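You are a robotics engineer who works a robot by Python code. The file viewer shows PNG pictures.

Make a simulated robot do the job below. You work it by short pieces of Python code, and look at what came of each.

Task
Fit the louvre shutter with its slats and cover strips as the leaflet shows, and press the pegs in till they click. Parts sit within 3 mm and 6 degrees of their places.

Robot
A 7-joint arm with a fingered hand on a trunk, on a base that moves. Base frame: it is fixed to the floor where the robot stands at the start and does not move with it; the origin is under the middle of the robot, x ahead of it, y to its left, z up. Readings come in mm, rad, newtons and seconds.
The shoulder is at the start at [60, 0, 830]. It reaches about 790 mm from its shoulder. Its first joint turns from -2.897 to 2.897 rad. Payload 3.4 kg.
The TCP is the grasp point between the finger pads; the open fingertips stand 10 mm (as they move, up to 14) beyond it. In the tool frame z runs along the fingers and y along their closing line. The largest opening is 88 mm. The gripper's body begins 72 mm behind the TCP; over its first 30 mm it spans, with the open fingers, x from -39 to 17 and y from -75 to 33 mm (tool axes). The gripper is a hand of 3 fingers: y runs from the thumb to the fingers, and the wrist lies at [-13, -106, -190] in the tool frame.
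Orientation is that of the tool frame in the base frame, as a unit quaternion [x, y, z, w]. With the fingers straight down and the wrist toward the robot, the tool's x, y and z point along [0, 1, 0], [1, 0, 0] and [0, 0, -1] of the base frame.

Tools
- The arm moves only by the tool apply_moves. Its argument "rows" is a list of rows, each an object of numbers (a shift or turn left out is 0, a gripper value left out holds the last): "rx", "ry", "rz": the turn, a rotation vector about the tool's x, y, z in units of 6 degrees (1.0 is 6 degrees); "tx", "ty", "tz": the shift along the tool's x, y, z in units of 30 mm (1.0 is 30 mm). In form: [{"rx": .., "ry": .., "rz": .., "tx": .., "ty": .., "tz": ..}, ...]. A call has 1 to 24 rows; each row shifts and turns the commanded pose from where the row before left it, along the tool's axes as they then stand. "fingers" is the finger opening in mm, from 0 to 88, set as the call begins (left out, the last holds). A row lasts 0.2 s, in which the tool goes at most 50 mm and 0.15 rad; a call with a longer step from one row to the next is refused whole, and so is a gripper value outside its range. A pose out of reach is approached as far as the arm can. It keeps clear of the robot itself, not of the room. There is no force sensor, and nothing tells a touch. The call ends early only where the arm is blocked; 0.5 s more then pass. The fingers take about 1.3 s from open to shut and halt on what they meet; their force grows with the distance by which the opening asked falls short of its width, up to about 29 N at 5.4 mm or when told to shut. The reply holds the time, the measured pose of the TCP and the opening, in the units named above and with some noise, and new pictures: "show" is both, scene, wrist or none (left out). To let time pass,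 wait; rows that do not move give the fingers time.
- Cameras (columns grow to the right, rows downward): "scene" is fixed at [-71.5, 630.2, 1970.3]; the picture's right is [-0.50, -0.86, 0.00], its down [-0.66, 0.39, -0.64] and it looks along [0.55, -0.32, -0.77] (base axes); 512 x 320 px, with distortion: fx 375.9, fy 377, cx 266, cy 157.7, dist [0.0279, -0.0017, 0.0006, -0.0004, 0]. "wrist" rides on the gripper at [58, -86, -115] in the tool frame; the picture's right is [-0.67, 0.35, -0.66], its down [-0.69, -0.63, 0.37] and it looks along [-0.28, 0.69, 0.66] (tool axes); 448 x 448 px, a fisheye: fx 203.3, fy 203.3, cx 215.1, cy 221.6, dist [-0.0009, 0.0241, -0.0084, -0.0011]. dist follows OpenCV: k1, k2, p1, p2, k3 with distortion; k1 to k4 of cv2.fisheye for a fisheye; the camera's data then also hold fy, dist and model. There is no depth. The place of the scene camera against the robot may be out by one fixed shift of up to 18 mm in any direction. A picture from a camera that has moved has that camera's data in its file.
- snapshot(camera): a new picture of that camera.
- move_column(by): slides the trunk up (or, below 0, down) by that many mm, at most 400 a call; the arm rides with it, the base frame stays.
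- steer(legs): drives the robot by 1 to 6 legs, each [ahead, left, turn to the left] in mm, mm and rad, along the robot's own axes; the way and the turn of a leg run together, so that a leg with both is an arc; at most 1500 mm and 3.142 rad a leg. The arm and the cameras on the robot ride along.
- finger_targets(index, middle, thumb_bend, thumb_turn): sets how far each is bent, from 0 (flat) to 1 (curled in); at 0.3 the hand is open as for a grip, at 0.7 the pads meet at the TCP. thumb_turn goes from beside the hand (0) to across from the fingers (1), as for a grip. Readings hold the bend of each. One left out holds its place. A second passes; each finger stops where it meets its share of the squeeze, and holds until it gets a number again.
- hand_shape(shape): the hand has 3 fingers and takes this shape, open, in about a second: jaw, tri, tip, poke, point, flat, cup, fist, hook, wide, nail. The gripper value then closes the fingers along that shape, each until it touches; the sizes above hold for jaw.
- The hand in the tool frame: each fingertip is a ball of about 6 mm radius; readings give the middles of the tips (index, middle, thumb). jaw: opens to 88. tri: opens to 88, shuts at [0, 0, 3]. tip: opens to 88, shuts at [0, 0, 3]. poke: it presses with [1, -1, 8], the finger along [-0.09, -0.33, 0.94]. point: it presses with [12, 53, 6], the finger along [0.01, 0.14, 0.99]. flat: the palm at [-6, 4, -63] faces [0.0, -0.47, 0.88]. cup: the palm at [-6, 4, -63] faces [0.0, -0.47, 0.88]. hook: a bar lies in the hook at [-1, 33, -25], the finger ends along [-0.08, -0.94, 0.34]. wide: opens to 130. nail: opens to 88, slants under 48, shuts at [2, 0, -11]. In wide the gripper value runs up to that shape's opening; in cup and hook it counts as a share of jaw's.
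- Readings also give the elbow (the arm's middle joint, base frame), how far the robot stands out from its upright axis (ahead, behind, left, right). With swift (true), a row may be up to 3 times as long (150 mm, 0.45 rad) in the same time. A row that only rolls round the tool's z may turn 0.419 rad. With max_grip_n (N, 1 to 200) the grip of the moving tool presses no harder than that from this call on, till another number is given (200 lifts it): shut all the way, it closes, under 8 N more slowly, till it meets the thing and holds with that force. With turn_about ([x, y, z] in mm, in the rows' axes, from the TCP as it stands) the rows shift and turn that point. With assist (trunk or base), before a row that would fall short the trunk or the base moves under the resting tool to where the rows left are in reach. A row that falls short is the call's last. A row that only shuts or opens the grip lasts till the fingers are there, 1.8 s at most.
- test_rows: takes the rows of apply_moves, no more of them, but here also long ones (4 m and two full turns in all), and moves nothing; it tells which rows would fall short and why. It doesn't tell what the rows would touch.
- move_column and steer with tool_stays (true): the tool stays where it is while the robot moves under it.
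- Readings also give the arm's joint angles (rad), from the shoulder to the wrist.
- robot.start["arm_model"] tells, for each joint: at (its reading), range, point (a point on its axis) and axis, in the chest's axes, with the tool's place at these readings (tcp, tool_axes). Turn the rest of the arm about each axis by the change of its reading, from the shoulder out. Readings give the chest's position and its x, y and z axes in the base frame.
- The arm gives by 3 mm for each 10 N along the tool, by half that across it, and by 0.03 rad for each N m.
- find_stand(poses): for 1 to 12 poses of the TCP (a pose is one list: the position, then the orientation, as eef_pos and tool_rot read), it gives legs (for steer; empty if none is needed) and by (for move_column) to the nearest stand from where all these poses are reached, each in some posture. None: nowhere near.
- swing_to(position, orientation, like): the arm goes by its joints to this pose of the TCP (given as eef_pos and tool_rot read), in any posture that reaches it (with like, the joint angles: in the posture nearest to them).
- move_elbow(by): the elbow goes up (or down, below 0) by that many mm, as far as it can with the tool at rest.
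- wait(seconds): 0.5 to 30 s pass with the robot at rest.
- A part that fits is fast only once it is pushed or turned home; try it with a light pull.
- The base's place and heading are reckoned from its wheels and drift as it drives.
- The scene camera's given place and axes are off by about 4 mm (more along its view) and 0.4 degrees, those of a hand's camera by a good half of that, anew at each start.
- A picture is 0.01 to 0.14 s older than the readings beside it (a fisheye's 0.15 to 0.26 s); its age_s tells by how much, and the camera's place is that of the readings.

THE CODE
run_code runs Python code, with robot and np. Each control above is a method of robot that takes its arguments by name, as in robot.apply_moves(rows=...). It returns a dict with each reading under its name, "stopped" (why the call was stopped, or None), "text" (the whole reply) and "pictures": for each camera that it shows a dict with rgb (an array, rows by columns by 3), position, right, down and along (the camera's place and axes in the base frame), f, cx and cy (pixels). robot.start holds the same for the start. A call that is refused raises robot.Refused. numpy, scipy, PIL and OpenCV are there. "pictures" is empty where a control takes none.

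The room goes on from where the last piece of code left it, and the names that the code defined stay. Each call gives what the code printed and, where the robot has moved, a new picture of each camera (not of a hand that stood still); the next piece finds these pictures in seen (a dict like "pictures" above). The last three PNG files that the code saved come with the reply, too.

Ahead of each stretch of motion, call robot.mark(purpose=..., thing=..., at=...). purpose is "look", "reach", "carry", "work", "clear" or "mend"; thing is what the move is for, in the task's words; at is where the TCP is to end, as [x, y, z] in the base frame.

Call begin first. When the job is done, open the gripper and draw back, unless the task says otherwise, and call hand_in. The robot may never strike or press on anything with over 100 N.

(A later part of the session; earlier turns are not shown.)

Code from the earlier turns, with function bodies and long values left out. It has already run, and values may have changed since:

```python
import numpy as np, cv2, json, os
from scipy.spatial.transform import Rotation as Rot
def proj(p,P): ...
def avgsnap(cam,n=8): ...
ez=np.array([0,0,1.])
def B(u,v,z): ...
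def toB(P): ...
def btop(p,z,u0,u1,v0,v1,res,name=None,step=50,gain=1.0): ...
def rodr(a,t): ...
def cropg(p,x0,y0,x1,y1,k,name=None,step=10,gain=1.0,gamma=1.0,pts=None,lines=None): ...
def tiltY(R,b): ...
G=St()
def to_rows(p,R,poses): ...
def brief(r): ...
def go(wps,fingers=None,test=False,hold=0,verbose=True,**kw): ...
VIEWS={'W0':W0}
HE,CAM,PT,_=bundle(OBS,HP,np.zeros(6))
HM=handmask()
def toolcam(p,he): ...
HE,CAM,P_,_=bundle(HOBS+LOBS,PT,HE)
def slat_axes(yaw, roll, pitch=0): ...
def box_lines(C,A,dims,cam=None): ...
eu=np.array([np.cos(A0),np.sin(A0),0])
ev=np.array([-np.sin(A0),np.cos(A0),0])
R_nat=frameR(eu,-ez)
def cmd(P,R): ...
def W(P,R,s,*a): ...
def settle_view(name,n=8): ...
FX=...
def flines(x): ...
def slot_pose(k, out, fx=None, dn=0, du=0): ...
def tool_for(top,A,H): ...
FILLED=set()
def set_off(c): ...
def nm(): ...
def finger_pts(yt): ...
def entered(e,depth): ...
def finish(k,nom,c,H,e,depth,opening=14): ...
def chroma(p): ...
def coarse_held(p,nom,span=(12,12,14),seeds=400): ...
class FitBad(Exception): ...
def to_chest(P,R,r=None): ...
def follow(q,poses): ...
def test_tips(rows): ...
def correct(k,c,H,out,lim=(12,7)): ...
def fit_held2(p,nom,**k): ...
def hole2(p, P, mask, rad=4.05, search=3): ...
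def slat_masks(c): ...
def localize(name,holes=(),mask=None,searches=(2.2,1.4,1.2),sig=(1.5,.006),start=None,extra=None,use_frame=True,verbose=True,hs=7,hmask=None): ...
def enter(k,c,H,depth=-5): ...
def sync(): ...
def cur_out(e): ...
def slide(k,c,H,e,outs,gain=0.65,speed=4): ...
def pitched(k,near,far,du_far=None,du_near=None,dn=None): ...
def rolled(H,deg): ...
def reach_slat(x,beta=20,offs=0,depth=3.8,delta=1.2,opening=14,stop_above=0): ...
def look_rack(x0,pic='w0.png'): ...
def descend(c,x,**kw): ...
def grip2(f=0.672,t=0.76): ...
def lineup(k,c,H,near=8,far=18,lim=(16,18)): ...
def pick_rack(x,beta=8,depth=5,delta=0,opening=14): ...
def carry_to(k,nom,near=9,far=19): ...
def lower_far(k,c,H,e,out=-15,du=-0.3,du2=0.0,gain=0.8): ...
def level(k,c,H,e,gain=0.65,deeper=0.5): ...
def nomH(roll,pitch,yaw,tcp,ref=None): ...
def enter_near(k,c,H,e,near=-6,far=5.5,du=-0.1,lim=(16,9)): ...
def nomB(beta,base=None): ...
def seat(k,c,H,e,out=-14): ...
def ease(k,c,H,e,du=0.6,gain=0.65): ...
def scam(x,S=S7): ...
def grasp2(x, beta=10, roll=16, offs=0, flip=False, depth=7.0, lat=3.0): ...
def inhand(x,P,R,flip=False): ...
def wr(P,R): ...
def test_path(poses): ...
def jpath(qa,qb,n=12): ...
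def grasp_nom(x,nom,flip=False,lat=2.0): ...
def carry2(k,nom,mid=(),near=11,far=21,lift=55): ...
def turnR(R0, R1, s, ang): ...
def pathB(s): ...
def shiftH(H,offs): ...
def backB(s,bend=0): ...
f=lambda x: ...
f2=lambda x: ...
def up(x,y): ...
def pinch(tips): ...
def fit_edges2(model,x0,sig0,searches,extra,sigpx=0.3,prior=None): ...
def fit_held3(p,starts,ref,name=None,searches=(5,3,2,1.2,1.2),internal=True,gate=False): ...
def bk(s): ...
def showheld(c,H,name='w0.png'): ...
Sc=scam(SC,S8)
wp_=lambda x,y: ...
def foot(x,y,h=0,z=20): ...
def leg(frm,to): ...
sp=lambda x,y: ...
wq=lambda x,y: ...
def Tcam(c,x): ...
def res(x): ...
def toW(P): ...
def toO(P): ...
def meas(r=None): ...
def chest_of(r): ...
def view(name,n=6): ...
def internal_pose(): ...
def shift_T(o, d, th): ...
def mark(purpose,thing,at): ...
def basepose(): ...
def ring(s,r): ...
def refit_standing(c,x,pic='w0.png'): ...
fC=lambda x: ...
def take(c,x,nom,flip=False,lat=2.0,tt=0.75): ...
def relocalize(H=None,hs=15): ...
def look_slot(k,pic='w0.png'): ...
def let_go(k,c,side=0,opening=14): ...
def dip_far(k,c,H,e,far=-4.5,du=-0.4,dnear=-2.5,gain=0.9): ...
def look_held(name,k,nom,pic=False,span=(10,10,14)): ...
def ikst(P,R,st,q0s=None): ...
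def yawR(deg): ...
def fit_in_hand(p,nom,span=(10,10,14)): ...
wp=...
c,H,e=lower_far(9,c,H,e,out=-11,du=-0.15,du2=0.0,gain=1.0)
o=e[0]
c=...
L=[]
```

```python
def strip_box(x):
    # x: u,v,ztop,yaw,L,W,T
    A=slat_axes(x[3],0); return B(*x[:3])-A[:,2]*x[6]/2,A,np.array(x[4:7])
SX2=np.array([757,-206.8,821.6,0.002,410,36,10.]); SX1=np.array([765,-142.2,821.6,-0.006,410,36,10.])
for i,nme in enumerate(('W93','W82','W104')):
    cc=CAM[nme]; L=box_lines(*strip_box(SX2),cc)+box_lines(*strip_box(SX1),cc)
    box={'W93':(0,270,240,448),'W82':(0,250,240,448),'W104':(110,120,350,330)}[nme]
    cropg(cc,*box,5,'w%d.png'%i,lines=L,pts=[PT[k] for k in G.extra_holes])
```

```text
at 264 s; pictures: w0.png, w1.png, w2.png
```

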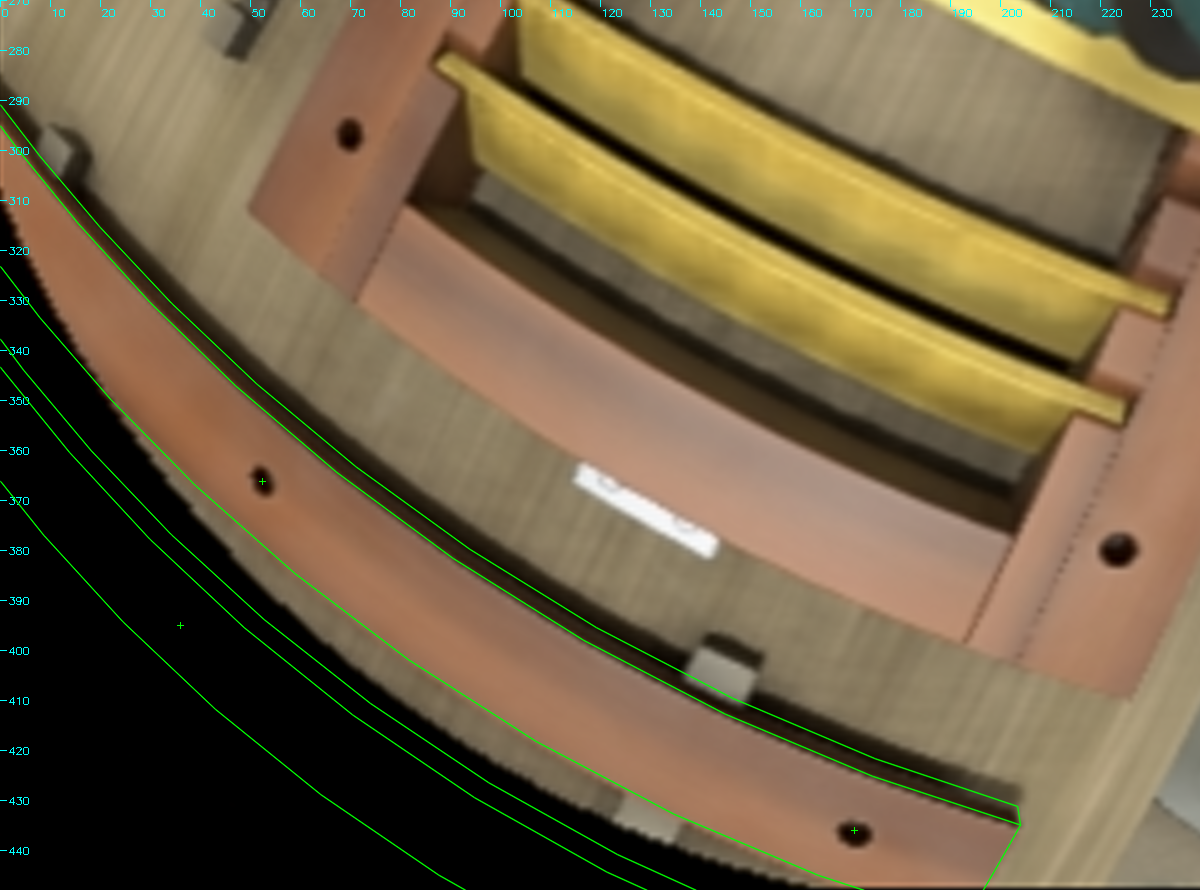

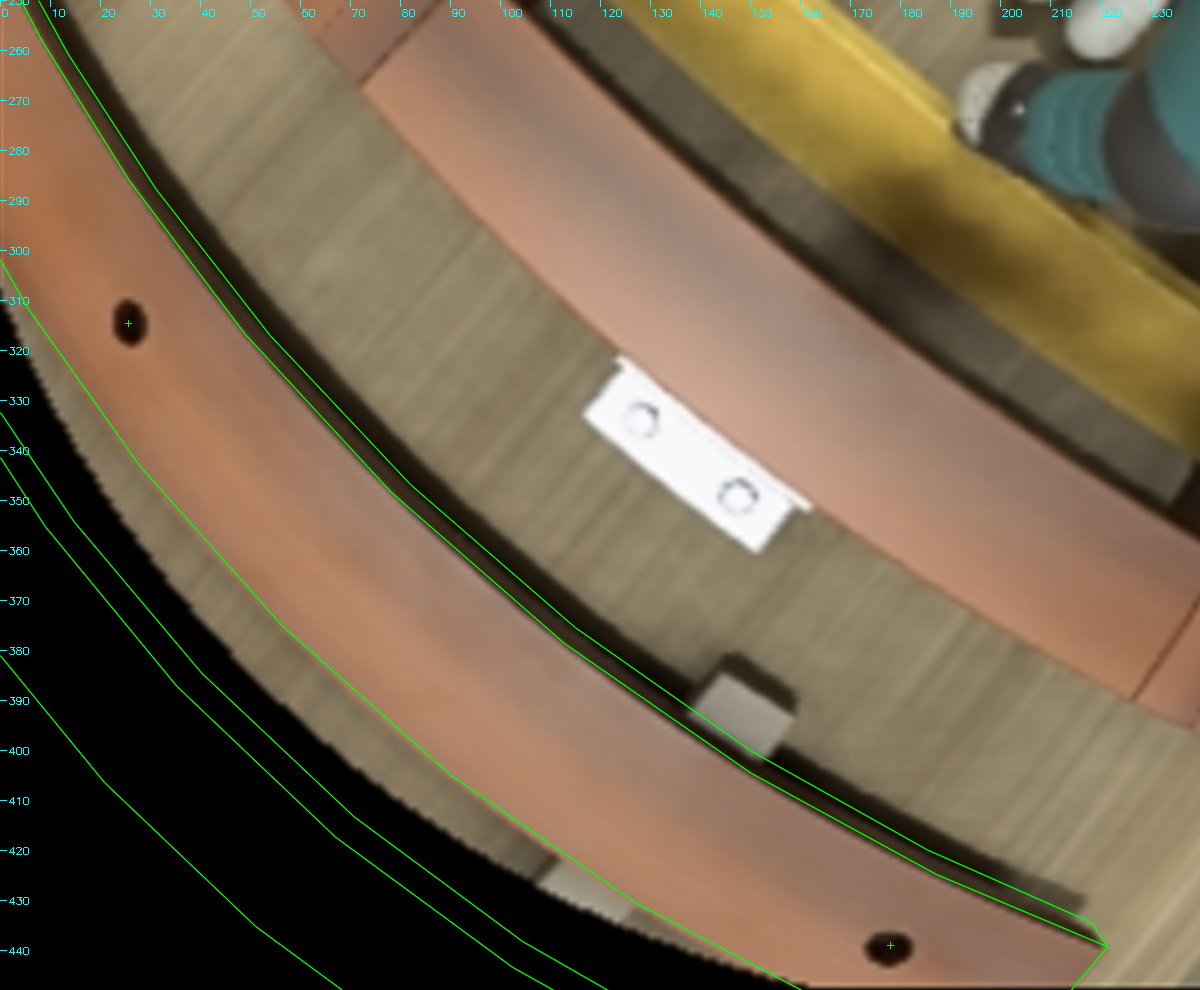

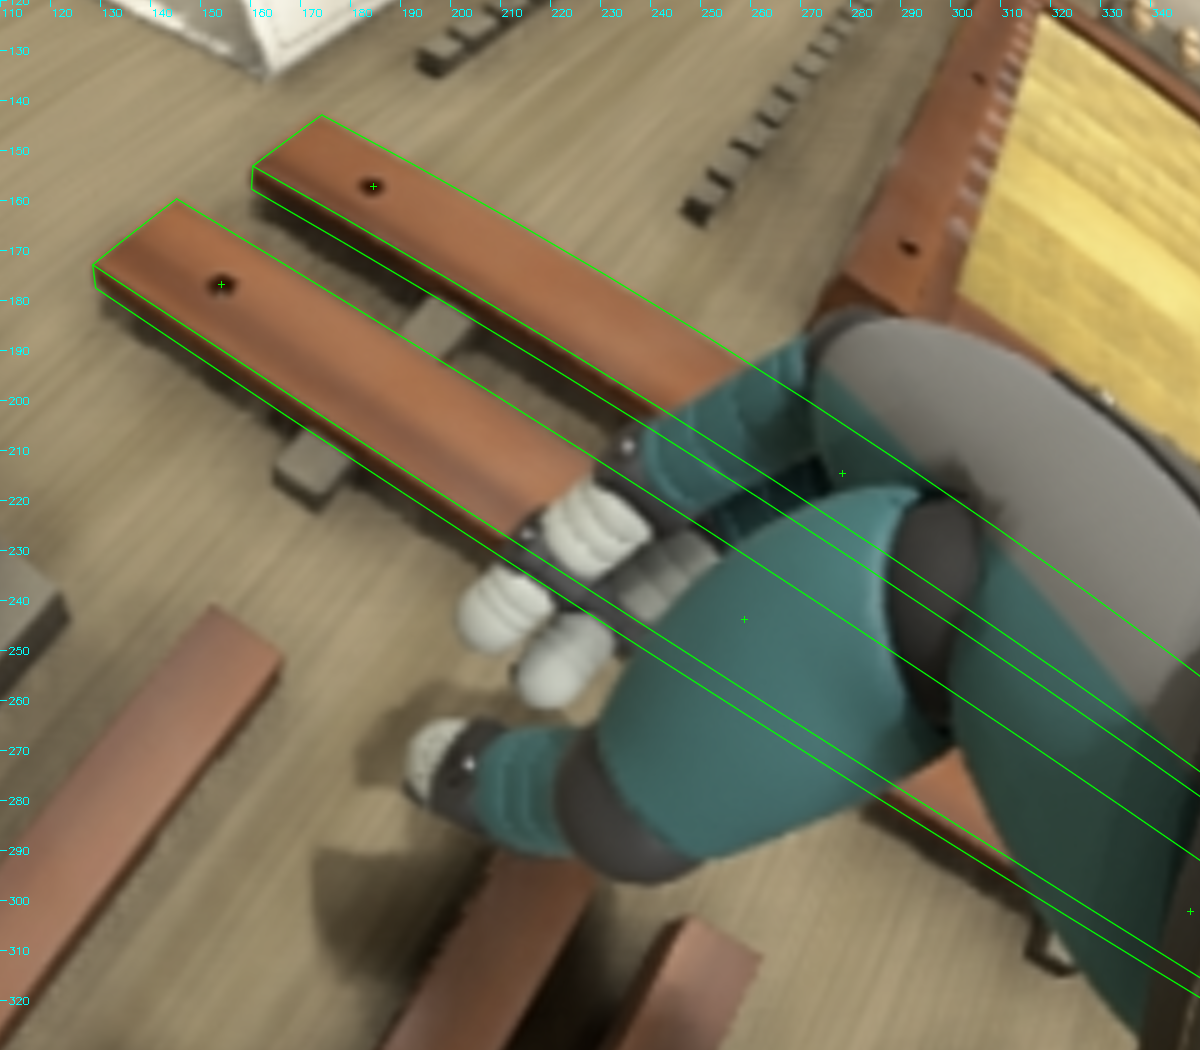

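```python
import inspect
names=[n for n,v in globals().items() if callable(v) and getattr(v,'__module__',None) in (None,'__main__',globals().get('__name__')) and not n.startswith('_')]
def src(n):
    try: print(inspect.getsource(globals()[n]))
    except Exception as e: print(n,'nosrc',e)
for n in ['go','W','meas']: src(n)
allf=[n for n,v in globals().items() if callable(v) and not n.startswith('_')]
print(allf)
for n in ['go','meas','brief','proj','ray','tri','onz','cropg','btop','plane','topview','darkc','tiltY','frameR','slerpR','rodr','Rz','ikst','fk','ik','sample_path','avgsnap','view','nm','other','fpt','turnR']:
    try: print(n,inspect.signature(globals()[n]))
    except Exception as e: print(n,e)
print(eu,ev)
```

```text
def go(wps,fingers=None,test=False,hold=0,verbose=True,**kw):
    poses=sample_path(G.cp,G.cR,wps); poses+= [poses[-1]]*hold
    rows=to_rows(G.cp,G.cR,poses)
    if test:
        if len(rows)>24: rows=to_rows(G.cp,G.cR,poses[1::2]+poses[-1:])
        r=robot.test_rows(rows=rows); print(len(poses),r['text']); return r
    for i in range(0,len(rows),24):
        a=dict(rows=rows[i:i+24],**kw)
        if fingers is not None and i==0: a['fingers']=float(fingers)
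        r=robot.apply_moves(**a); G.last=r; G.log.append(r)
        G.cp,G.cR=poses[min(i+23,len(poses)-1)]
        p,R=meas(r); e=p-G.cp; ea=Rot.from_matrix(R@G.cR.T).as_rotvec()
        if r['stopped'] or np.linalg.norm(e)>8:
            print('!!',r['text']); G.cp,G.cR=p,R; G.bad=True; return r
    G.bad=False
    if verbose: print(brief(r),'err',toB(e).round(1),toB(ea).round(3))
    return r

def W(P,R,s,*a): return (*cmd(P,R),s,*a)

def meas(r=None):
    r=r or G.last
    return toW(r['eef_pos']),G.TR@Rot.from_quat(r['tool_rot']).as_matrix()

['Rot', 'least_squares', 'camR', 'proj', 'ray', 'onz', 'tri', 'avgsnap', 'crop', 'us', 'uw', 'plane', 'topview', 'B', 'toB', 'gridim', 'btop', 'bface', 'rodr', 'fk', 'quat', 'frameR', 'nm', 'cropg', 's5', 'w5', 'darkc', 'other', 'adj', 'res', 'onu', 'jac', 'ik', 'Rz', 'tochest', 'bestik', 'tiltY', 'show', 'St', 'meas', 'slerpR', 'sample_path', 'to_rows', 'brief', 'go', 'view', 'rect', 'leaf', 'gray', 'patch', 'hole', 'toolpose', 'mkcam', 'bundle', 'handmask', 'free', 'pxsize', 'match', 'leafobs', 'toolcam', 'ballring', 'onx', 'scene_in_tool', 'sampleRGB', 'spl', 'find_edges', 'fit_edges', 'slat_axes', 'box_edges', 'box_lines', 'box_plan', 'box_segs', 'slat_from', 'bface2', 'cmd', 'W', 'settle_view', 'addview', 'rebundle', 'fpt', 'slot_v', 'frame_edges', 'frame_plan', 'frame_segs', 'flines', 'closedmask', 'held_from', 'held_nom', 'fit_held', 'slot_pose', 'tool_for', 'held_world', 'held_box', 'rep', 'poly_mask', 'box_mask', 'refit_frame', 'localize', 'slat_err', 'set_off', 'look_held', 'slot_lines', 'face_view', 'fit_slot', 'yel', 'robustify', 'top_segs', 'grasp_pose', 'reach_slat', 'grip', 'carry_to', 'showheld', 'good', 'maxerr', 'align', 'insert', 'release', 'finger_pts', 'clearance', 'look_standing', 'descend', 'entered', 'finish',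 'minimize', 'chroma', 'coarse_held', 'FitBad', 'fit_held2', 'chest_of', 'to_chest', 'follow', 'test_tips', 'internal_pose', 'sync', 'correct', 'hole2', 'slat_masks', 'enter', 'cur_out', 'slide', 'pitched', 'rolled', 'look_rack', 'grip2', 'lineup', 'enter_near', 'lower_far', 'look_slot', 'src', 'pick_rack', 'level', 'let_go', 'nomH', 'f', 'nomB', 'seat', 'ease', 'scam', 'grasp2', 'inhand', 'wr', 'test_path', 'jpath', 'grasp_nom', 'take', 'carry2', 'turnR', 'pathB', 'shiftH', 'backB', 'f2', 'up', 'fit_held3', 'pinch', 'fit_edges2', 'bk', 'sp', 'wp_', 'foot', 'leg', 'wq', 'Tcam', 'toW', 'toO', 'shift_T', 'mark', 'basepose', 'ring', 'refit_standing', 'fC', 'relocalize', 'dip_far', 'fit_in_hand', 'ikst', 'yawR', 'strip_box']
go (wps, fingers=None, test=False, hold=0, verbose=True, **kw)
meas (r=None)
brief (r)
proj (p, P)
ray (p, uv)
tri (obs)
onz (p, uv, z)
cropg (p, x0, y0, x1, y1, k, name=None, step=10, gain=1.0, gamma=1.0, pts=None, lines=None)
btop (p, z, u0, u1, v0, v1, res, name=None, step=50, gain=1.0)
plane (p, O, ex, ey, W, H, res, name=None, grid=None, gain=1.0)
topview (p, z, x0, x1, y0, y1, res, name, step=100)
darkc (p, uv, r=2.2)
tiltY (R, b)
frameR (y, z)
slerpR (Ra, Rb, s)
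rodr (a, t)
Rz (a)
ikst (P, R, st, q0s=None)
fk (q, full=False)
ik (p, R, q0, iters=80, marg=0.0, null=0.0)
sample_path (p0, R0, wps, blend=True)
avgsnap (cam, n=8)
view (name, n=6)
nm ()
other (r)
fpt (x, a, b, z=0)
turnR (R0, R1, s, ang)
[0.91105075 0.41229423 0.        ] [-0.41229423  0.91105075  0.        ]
at 264 s; pictures: none, as the robot has not moved
```

View /tmp

```text
4.0K	/tmp
```

```python
print(list(VIEWS.keys()))
S2=avgsnap('scene',16)
Sc2=dict(Sc); Sc2['rgb']=S2['rgb']
im=btop(Sc2,820,480,1150,-950,100,1.0,'s0.png',gain=1.2)
cropg(S2,130,40,400,260,4.5,'s1.png')
n=nm(); c=settle_view(n); print(n); cropg(c,0,0,448,448,2.4,'w0.png',step=20)
```

```text
['W0', 'W1', 'W2', 'W3', 'W4', 'W5', 'W6', 'W7', 'W8', 'W9', 'W10', 'W11', 'W12', 'W13', 'W14', 'W15', 'W16', 'W17', 'W18', 'W21', 'W22', 'W23', 'W24', 'W25', 'W26', 'W27', 'W28', 'W29', 'W30', 'W31', 'W32', 'W33', 'W34', 'W35', 'W36', 'W37', 'W38', 'W39', 'W40', 'W41', 'W42', 'W43', 'W44', 'W45', 'W46', 'W47', 'W48', 'W49', 'W50', 'W51', 'W52', 'W53', 'W54', 'W55', 'W56', 'W57', 'W58', 'W59', 'W60', 'W61', 'W62', 'W63', 'W64', 'W65', 'W66', 'W67', 'W68', 'W69', 'W70', 'W71', 'W72', 'W73', 'W74', 'W75', 'W76', 'W77', 'W78', 'W79', 'W80', 'W81', 'W82', 'W83', 'W84', 'W85', 'W86', 'W87', 'W88', 'W89', 'W90', 'W91', 'W92', 'W93', 'W94', 'W95', 'W96', 'W97', 'W98', 'W99', 'W100', 'W101', 'W102', 'W103', 'W104', 'W105', 'W106', 'W107', 'W108', 'W109', 'W110', 'W111', 'W112', 'W113', 'W114', 'W115']
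W116
at 264 s; pictures: s0.png, s1.png, w0.png
```

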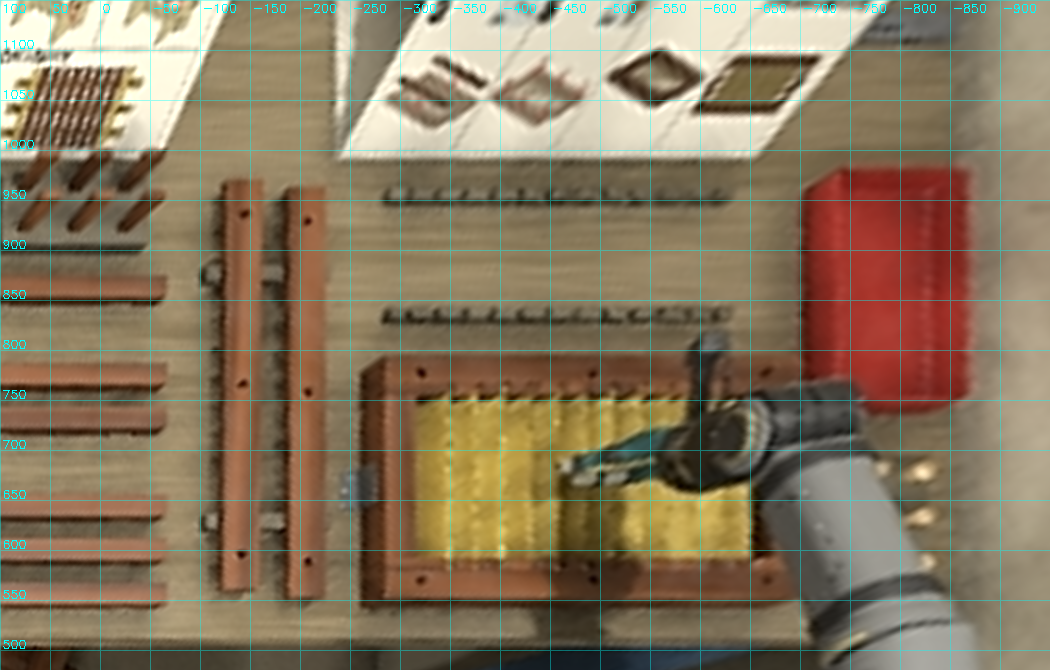

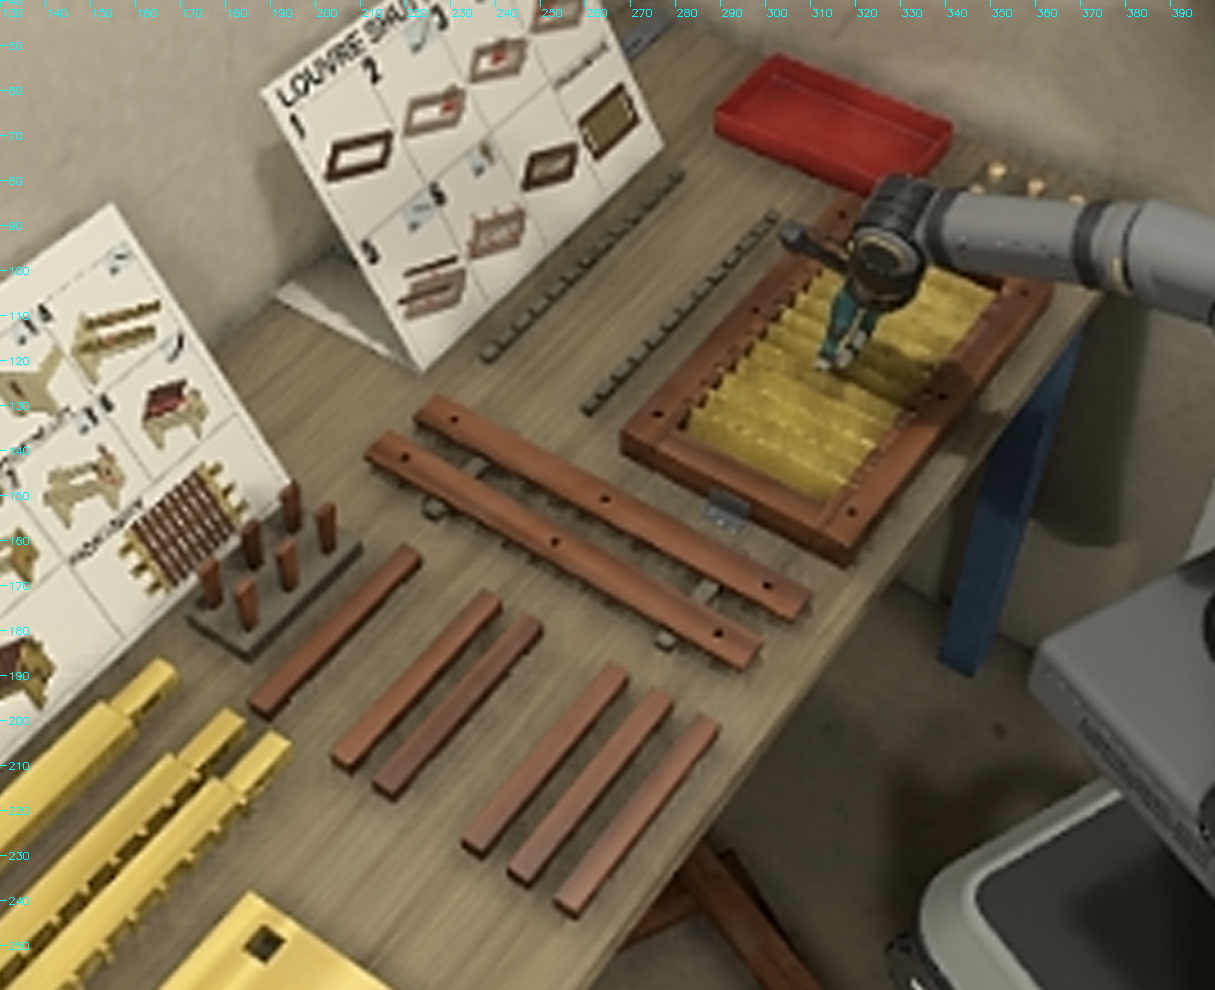

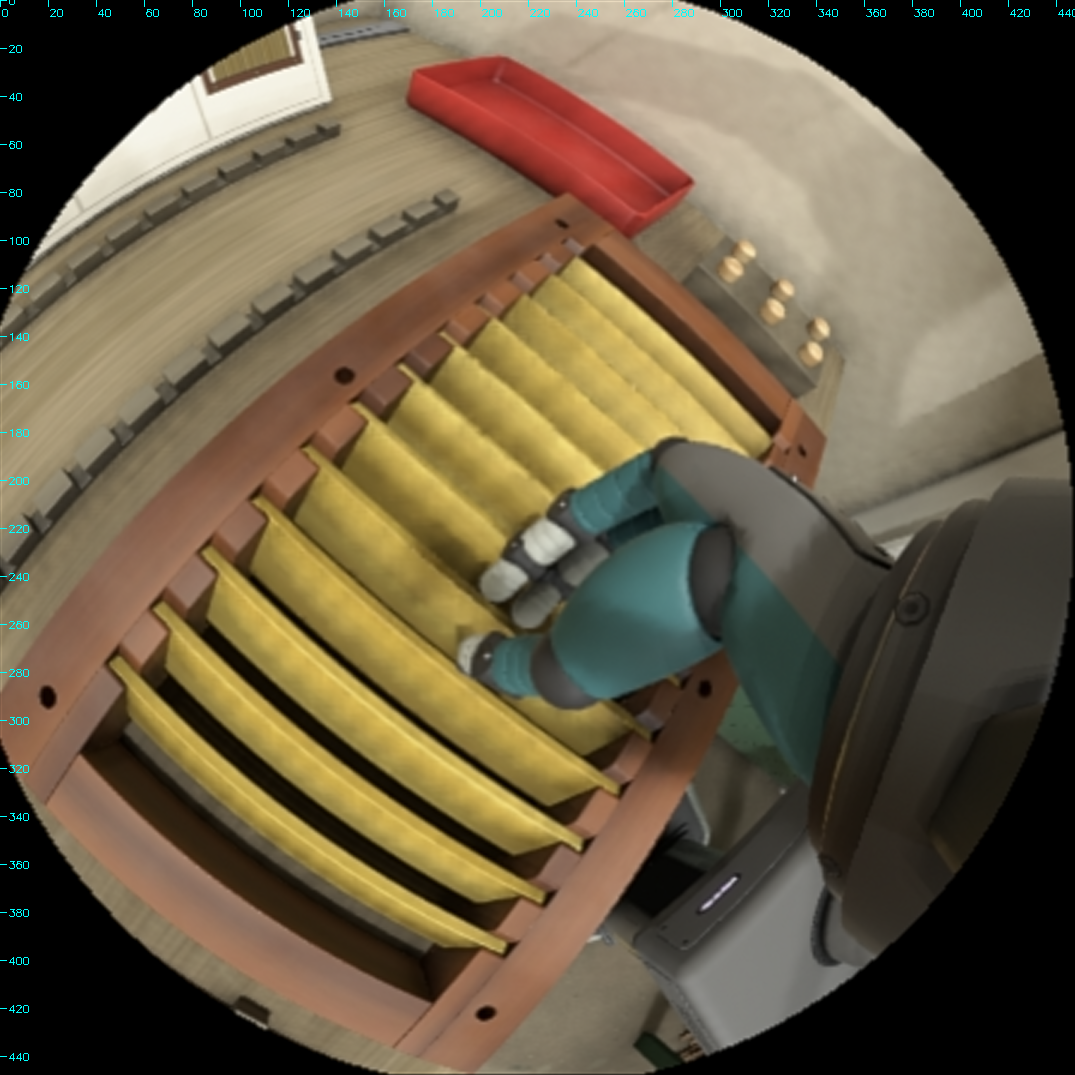

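```python
def bestviews(P,n=8,maskuse=True):
    out=[]
    for k,c in CAM.items():
        if 'rgb' not in c: continue
        uv=proj(c,P)[0]
        if np.hypot(uv[0]-215,uv[1]-222)>205 or not(5<uv[0]<442 and 5<uv[1]<442): continue
        if HM[int(uv[1]),int(uv[0])]: continue
        out.append((round(np.linalg.norm(c['position']-P)),k,toB(c['position']).round(0).tolist(),uv.round(0).tolist()))
    return sorted(out)[:n]
for P in (B(660,-255,805),B(757,-206,821),B(625,-783,825)):
    print(toB(P))
    for o in bestviews(P,14): print('  ',o)
```

```text
[ 660. -255.  805.]
   (185, 'W81', [670.0, -285.0, 987.0], [144.0, 347.0])
   (188, 'W88', [768.0, -304.0, 951.0], [91.0, 346.0])
   (195, 'W101', [667.0, -333.0, 983.0], [108.0, 397.0])
   (195, 'W102', [662.0, -333.0, 984.0], [116.0, 402.0])
   (198, 'W80', [663.0, -294.0, 999.0], [144.0, 355.0])
   (199, 'W82', [670.0, -294.0, 999.0], [139.0, 353.0])
   (199, 'W97', [658.0, -337.0, 986.0], [136.0, 410.0])
   (200, 'W89', [768.0, -314.0, 963.0], [80.0, 344.0])
   (204, 'W87', [765.0, -318.0, 968.0], [87.0, 348.0])
   (214, 'W86', [767.0, -323.0, 978.0], [84.0, 349.0])
   (221, 'W79', [681.0, -314.0, 1017.0], [150.0, 361.0])
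   (221, 'W85', [752.0, -326.0, 993.0], [75.0, 336.0])
   (287, 'W93', [626.0, -360.0, 1070.0], [132.0, 378.0])
   (315, 'W10', [893.0, -227.0, 1015.0], [313.0, 395.0])
[ 757. -206.  821.]
   (250, 'W5', [887.0, -231.0, 1033.0], [234.0, 423.0])
   (251, 'W6', [888.0, -229.0, 1034.0], [236.0, 421.0])
   (274, 'W78', [700.0, 30.0, 948.0], [336.0, 378.0])
   (457, 'W3', [556.0, -493.0, 1114.0], [76.0, 110.0])
   (529, 'W2', [373.0, -423.0, 1112.0], [156.0, 117.0])
   (583, 'W109', [705.0, 296.0, 1113.0], [258.0, 110.0])
   (761, 'W90', [720.0, 531.0, 1008.0], [309.0, 86.0])
   (797, 'W0', [74.0, -301.0, 1221.0], [127.0, 87.0])
[ 625. -783.  825.]
   (245, 'W33', [680.0, -640.0, 1016.0], [295.0, 148.0])
   (246, 'W31', [645.0, -634.0, 1020.0], [317.0, 179.0])
   (248, 'W29', [607.0, -608.0, 999.0], [322.0, 172.0])
   (250, 'W27', [682.0, -635.0, 1018.0], [301.0, 158.0])
   (251, 'W32', [672.0, -634.0, 1021.0], [301.0, 162.0])
   (253, 'W34', [680.0, -639.0, 1026.0], [292.0, 152.0])
   (253, 'W35', [680.0, -639.0, 1025.0], [292.0, 152.0])
   (255, 'W28', [688.0, -623.0, 1013.0], [297.0, 160.0])
   (256, 'W30', [611.0, -592.0, 995.0], [321.0, 185.0])
   (260, 'W41', [692.0, -605.0, 1002.0], [296.0, 157.0])
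   (262, 'W36', [689.0, -620.0, 1020.0], [293.0, 175.0])
   (262, 'W37', [689.0, -620.0, 1020.0], [293.0, 175.0])
   (262, 'W38', [689.0, -620.0, 1020.0], [293.0, 175.0])
   (263, 'W39', [689.0, -611.0, 1014.0], [287.0, 165.0])
at 264 s; pictures: none, as the robot has not moved
```

```python
cropg(CAM['W81'],40,240,260,448,4.5,'a.png',gain=1.2)
cropg(CAM['W33'],260,110,350,200,11,'b.png')
cropg(CAM['W78'],150,150,448,448,3.5,'c.png',gain=1.2)
```

```text
at 264 s; pictures: a.png, b.png, c.png
```

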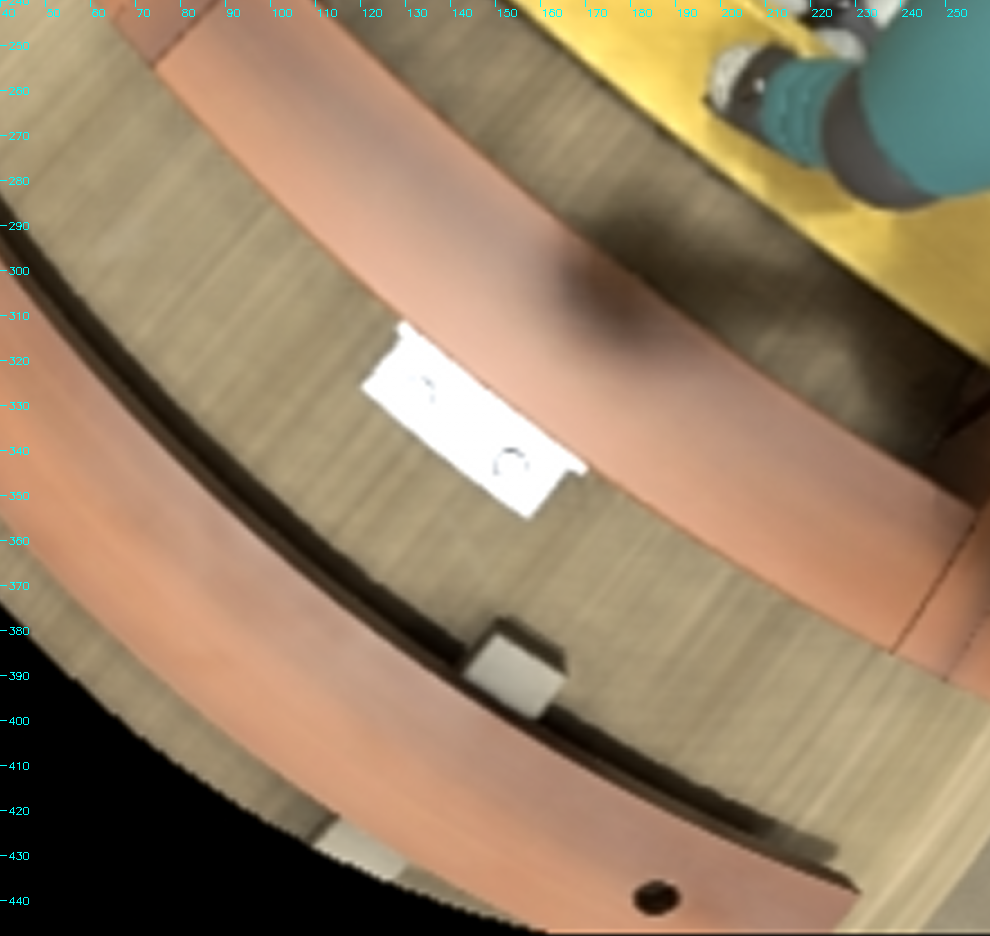

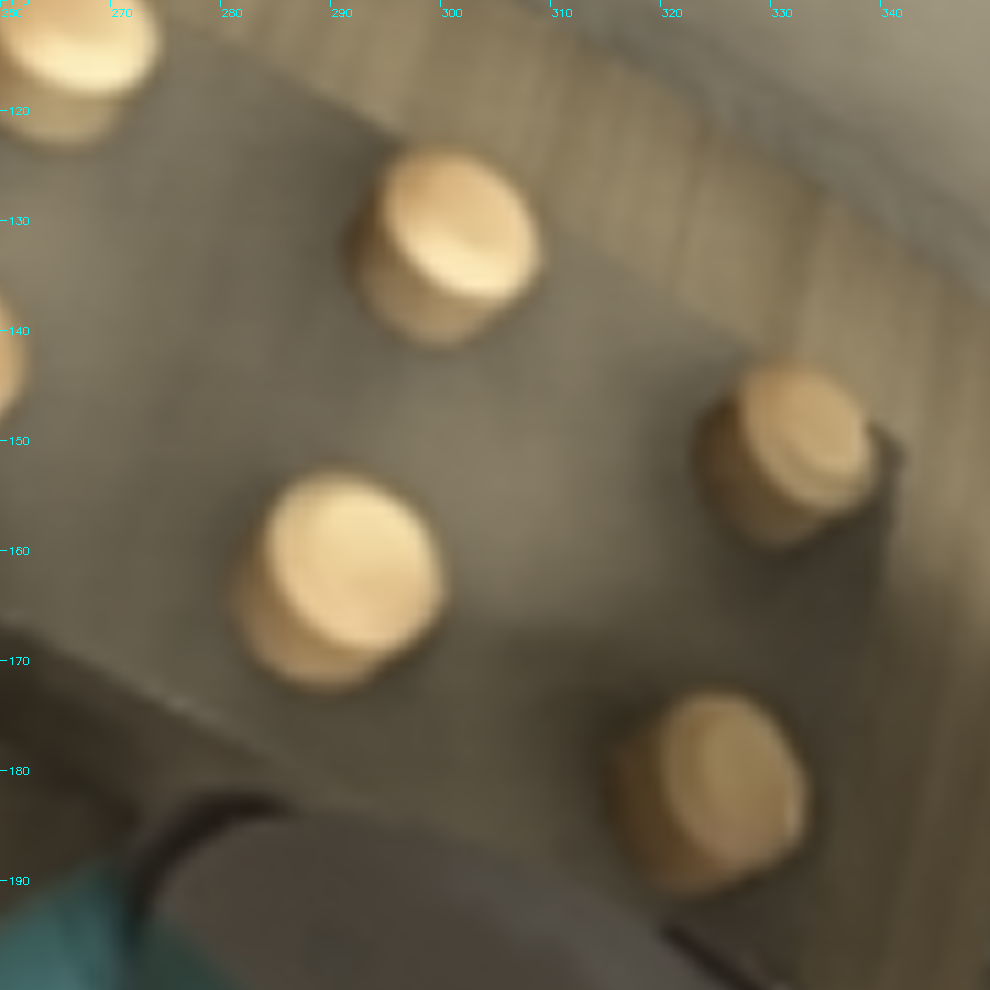

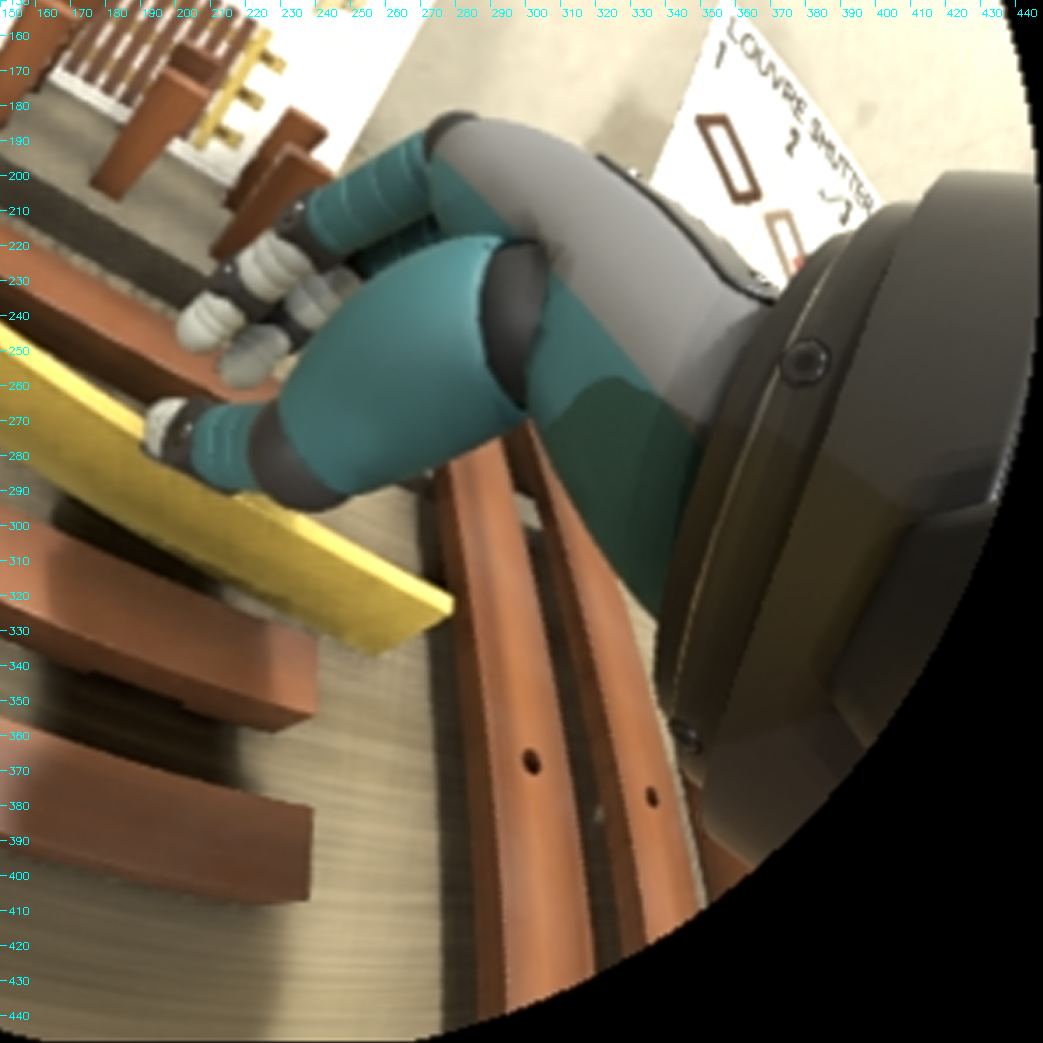

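```python
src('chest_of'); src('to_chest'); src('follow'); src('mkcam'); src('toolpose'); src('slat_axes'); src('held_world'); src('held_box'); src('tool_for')
print(chest_of(G.last))
st=(314.7-1.7,-337+5.5,917.3)
for nm_,x in (('s2',SX2),('s1',SX1)):
    for b in (-8,-12,-15,-20):
        R=tiltY(yawR(90),b); P=B(x[0],x[1],815)
        for dz in (0,60):
            best,d=ikst(P+[0,0,dz],R,st); print(nm_,b,dz,round(d),None if best is None else (best[0].round(2),round(best[1],2)))
for nm_ in ('NM','FM'):
    for b in (-12,-15,-20):
        R=tiltY(R_nat,b); P=PT[nm_]+[0,0,4]
        best,d=ikst(P,R,st); print(nm_,b,round(d),None if best is None else (best[0].round(2),round(best[1],2)))
tc=toolcam(VIEWS['W116'],HE)
L=[]
for b,col in((-15,(255,0,0)),(0,(0,0,255))):
    A=rodr(np.array([0,1.,0]),np.radians(b)).T
    f_=lambda x,y,z:A@np.array([x,y,z])
    L+=[([f_(-205,-18,0),f_(205,-18,0),f_(205,18,0),f_(-205,18,0),f_(-205,-18,0)],col)]
    for h in(-170,0,170): L.append(([f_(h+4*np.cos(t),4*np.sin(t),0) for t in np.linspace(0,6.3,9)],col))
cropg(tc,0,0,448,448,2.2,'a.png',lines=L,step=20)
```

```text
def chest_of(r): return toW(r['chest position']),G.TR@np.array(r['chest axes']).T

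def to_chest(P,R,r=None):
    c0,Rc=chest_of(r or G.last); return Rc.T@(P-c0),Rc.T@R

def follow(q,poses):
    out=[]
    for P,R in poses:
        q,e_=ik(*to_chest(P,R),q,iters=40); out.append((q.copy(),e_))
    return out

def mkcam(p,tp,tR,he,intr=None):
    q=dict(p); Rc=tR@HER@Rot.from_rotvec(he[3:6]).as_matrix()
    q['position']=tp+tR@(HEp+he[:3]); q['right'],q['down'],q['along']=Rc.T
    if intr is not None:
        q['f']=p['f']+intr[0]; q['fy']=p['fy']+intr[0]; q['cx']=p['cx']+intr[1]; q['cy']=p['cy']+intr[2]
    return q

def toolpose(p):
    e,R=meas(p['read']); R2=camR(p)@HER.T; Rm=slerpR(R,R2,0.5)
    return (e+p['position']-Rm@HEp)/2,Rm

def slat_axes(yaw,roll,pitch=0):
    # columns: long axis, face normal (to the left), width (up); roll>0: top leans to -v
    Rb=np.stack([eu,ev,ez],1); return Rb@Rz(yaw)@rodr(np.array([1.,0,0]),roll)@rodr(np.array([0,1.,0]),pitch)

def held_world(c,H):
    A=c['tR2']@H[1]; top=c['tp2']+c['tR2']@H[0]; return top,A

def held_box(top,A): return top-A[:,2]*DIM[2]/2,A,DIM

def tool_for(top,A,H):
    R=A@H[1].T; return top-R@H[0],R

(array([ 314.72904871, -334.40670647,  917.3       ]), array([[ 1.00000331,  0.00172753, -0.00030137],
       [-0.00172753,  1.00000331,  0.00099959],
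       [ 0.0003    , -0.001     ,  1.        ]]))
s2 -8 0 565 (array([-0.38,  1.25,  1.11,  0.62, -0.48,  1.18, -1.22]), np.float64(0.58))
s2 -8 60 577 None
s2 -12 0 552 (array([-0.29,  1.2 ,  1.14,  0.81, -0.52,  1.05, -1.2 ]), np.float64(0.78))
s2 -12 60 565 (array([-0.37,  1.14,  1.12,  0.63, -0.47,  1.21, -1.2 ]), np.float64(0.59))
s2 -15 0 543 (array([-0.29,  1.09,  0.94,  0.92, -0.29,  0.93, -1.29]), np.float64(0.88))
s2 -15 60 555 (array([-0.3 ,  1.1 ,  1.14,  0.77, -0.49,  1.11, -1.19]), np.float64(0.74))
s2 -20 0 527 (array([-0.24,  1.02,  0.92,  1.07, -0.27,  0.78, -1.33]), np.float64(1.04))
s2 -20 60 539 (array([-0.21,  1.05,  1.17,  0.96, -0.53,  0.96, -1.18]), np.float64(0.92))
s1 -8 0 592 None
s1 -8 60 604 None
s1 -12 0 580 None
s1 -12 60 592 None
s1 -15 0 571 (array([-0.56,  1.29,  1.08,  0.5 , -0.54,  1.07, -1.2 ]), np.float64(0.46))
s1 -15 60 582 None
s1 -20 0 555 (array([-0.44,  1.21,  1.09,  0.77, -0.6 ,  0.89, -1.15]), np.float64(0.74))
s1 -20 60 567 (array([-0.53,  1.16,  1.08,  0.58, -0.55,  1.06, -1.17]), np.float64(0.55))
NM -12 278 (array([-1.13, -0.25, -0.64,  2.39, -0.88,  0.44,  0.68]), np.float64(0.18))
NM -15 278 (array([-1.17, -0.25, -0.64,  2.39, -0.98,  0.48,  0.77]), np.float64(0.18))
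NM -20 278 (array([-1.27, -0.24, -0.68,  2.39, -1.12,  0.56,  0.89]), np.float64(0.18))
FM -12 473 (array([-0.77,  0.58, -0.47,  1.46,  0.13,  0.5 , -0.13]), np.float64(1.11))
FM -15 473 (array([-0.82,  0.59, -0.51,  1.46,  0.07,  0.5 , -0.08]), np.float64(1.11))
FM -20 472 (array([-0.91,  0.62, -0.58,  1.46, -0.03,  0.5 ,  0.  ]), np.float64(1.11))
at 264 s; pictures: a.png
```

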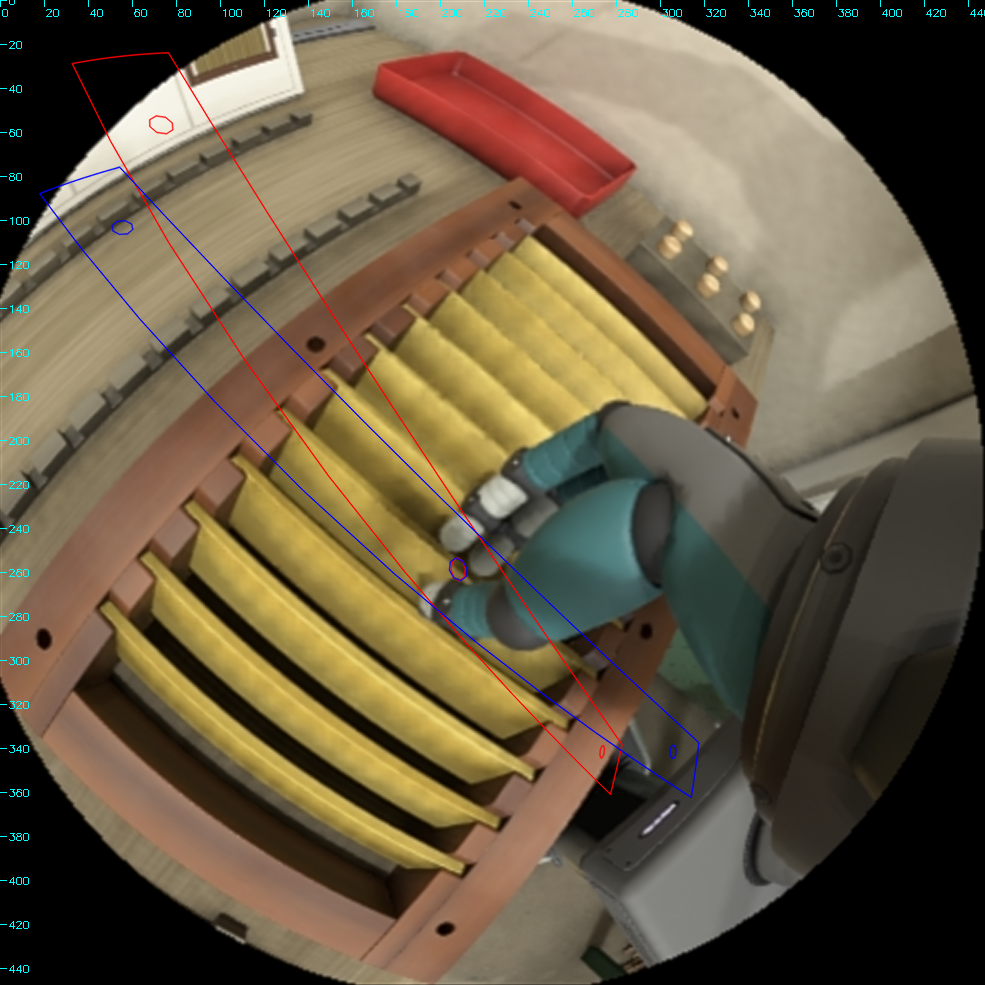

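```python
sync()
BETA=-13
Rg=rodr(ez,SX2[3])@tiltY(yawR(90),BETA)
Pg=B(SX2[0]-1,SX2[1],845)
P0,R0=G.cp.copy(),G.cR.copy()
y0=np.degrees(np.arctan2(R0[:,1]@ev,R0[:,1]@eu)); print('yaw now',y0)
ang=np.radians(90-y0)
def arc(P0,R0,P1,R1,ang,n,lift,ease=True):
    out=[]
    for k in range(1,n+1):
        s=k/n; e=s*s*(3-2*s) if ease else s; e=0.5*e+0.5*s
        out.append((P0+(P1-P0)*e+ez*lift*np.sin(np.pi*s)**0.8,turnR(R0,R1,s,ang)))
    return out
poses=arc(P0,R0,*cmd(Pg,Rg),ang,23,45)
q=np.array(G.last['joint angles'])
for (q_,e_),(P,R) in zip(follow(q,poses),poses): print(toB(P).round(0),q_.round(2),round(e_,2),round(np.linalg.norm(wr(P,R)-B(203,-462,917))))
r=test_path(poses)
```

```text
yaw now -84.81099910067468
[ 667. -433.  871.] [-1.12  0.35 -0.68  1.65 -0.07  1.    1.55] 0.0 441
[ 670. -426.  877.] [-1.1   0.35 -0.65  1.62 -0.07  1.    1.41] 0.0 446
[ 673. -418.  882.] [-1.08  0.35 -0.62  1.59 -0.07  1.    1.28] 0.0 451
[ 676. -409.  886.] [-1.06  0.36 -0.59  1.57 -0.06  1.    1.15] 0.0 456
[ 680. -399.  890.] [-1.04  0.36 -0.56  1.53 -0.06  0.99  1.03] 0.0 461
[ 684. -389.  893.] [-1.03  0.37 -0.52  1.5  -0.05  0.99  0.9 ] 0.0 466
[ 689. -378.  896.] [-1.01  0.39 -0.49  1.47 -0.04  0.97  0.78] 0.0 471
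[ 693. -366.  898.] [-0.99  0.4  -0.45  1.45 -0.03  0.96  0.65] 0.0 476
[ 698. -354.  899.] [-0.98  0.41 -0.41  1.42 -0.01  0.94  0.53] 0.0 481
[ 703. -342.  899.] [-0.96  0.43 -0.37  1.39  0.01  0.93  0.4 ] 0.0 485
[ 708. -329.  899.] [-0.93  0.45 -0.33  1.36  0.03  0.91  0.27] 0.0 490
[ 713. -316.  898.] [-0.91  0.47 -0.28  1.33  0.05  0.89  0.14] 0.0 494
[ 718. -304.  897.] [-0.88  0.49 -0.23  1.31  0.08  0.87 -0.  ] 0.0 498
[ 723. -292.  894.] [-0.85  0.51 -0.18  1.28  0.11  0.85 -0.14] 0.0 502
[ 728. -280.  891.] [-0.81  0.53 -0.12  1.25  0.14  0.84 -0.29] 0.0 506
[ 732. -268.  888.] [-0.78  0.56 -0.06  1.22  0.18  0.83 -0.44] 0.0 510
[ 737. -257.  884.] [-0.74  0.6  -0.    1.18  0.21  0.83 -0.6 ] 0.0 515
[ 741. -246.  879.] [-0.7   0.64  0.06  1.14  0.24  0.83 -0.75] 0.01 520
[ 745. -237.  874.] [-0.66  0.68  0.13  1.09  0.28  0.85 -0.91] 0.01 526
[ 748. -228.  868.] [-0.62  0.74  0.19  1.04  0.3   0.88 -1.06] 0.01 532
[ 751. -220.  862.] [-0.59  0.8   0.24  0.97  0.32  0.93 -1.21] 0.02 539
[ 754. -213.  855.] [-0.57  0.87  0.3   0.88  0.33  0.99 -1.35] 0.0 548
[ 756. -207.  845.] [-0.56  0.96  0.34  0.78  0.33  1.07 -1.49] 0.0 556
23 every row is in reach
fingertips at the last pose, as now bent (base frame): [[760.0, 124.0, 840.0], [772.0, 129.0, 844.0], [775.0, 102.0, 842.0]]
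at 264 s; pictures: scene, wrist
```

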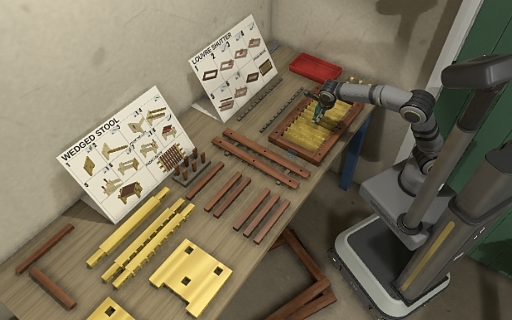

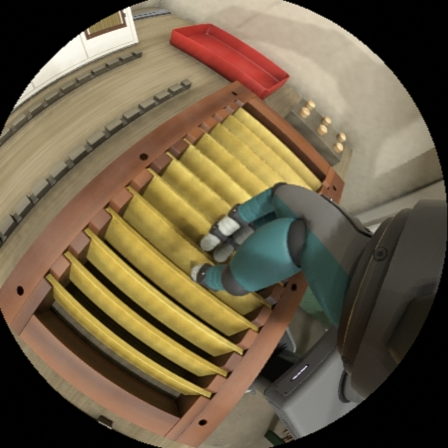

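```python
def run(poses,fingers=None,hold=0,verbose=True,tol=8,**kw):
    poses=list(poses)+[poses[-1]]*hold; rows=to_rows(G.cp,G.cR,poses)
    for i in range(0,len(rows),24):
        a=dict(rows=rows[i:i+24],**kw)
        if fingers is not None and i==0: a['fingers']=float(fingers)
        r=robot.apply_moves(**a); G.last=r; G.log.append(r)
        G.cp,G.cR=poses[min(i+23,len(poses)-1)]
        p,R=meas(r); e=p-G.cp; ea=Rot.from_matrix(R@G.cR.T).as_rotvec()
        if r['stopped'] or np.linalg.norm(e)>tol:
            print('!!',r['text']); G.cp,G.cR=p,R; G.bad=True; return r
    G.bad=False
    if verbose: print(brief(r),'err',toB(e).round(1),toB(ea).round(3))
    return r
BETA=-15
Rg=rodr(ez,SX2[3])@tiltY(yawR(90),BETA)
Pg=B(SX2[0]-1,SX2[1],843)
poses=arc(P0,R0,*cmd(Pg,Rg),ang,22,45)
print(max(np.linalg.norm([r_['rx'],r_['ry'],r_['rz']])*np.radians(6) for r_ in to_rows(G.cp,G.cR,poses)))
mark('reach','cover strip',B(SX2[0],SX2[1],820))
r=run(poses,fingers=50,hold=2,max_grip_n=200)
print(r['fingertips'],r['bend'])
n=nm(); c=settle_view(n); print(n)
cropg(c,0,0,448,448,2.4,'w0.png',step=20,lines=box_lines(*strip_box(SX2),c)+box_lines(*strip_box(SX1),c)+flines(FX))
```

```text
0.14549676505262102
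t=268.6 pos=[773.6 122.4 841.6] B=[ 755.3 -207.4  841.6] w=50.1 q=[-0.531, 0.918, 0.375, 0.869, 0.316, 0.991, -1.513] elbow=[558.6, -220.6, 1048.5] stop=None err [-1.1 -0.3 -1.8] [ 0.001 -0.001  0.002]
[[5.4, 31.2, 4.2], [-8.9, 31.7, 2.9], [0.3, -31.9, 3.0]] [0.47, 0.48, 0.48, 1.0]
W117
at 269 s; pictures: scene, wrist, w0.png
```

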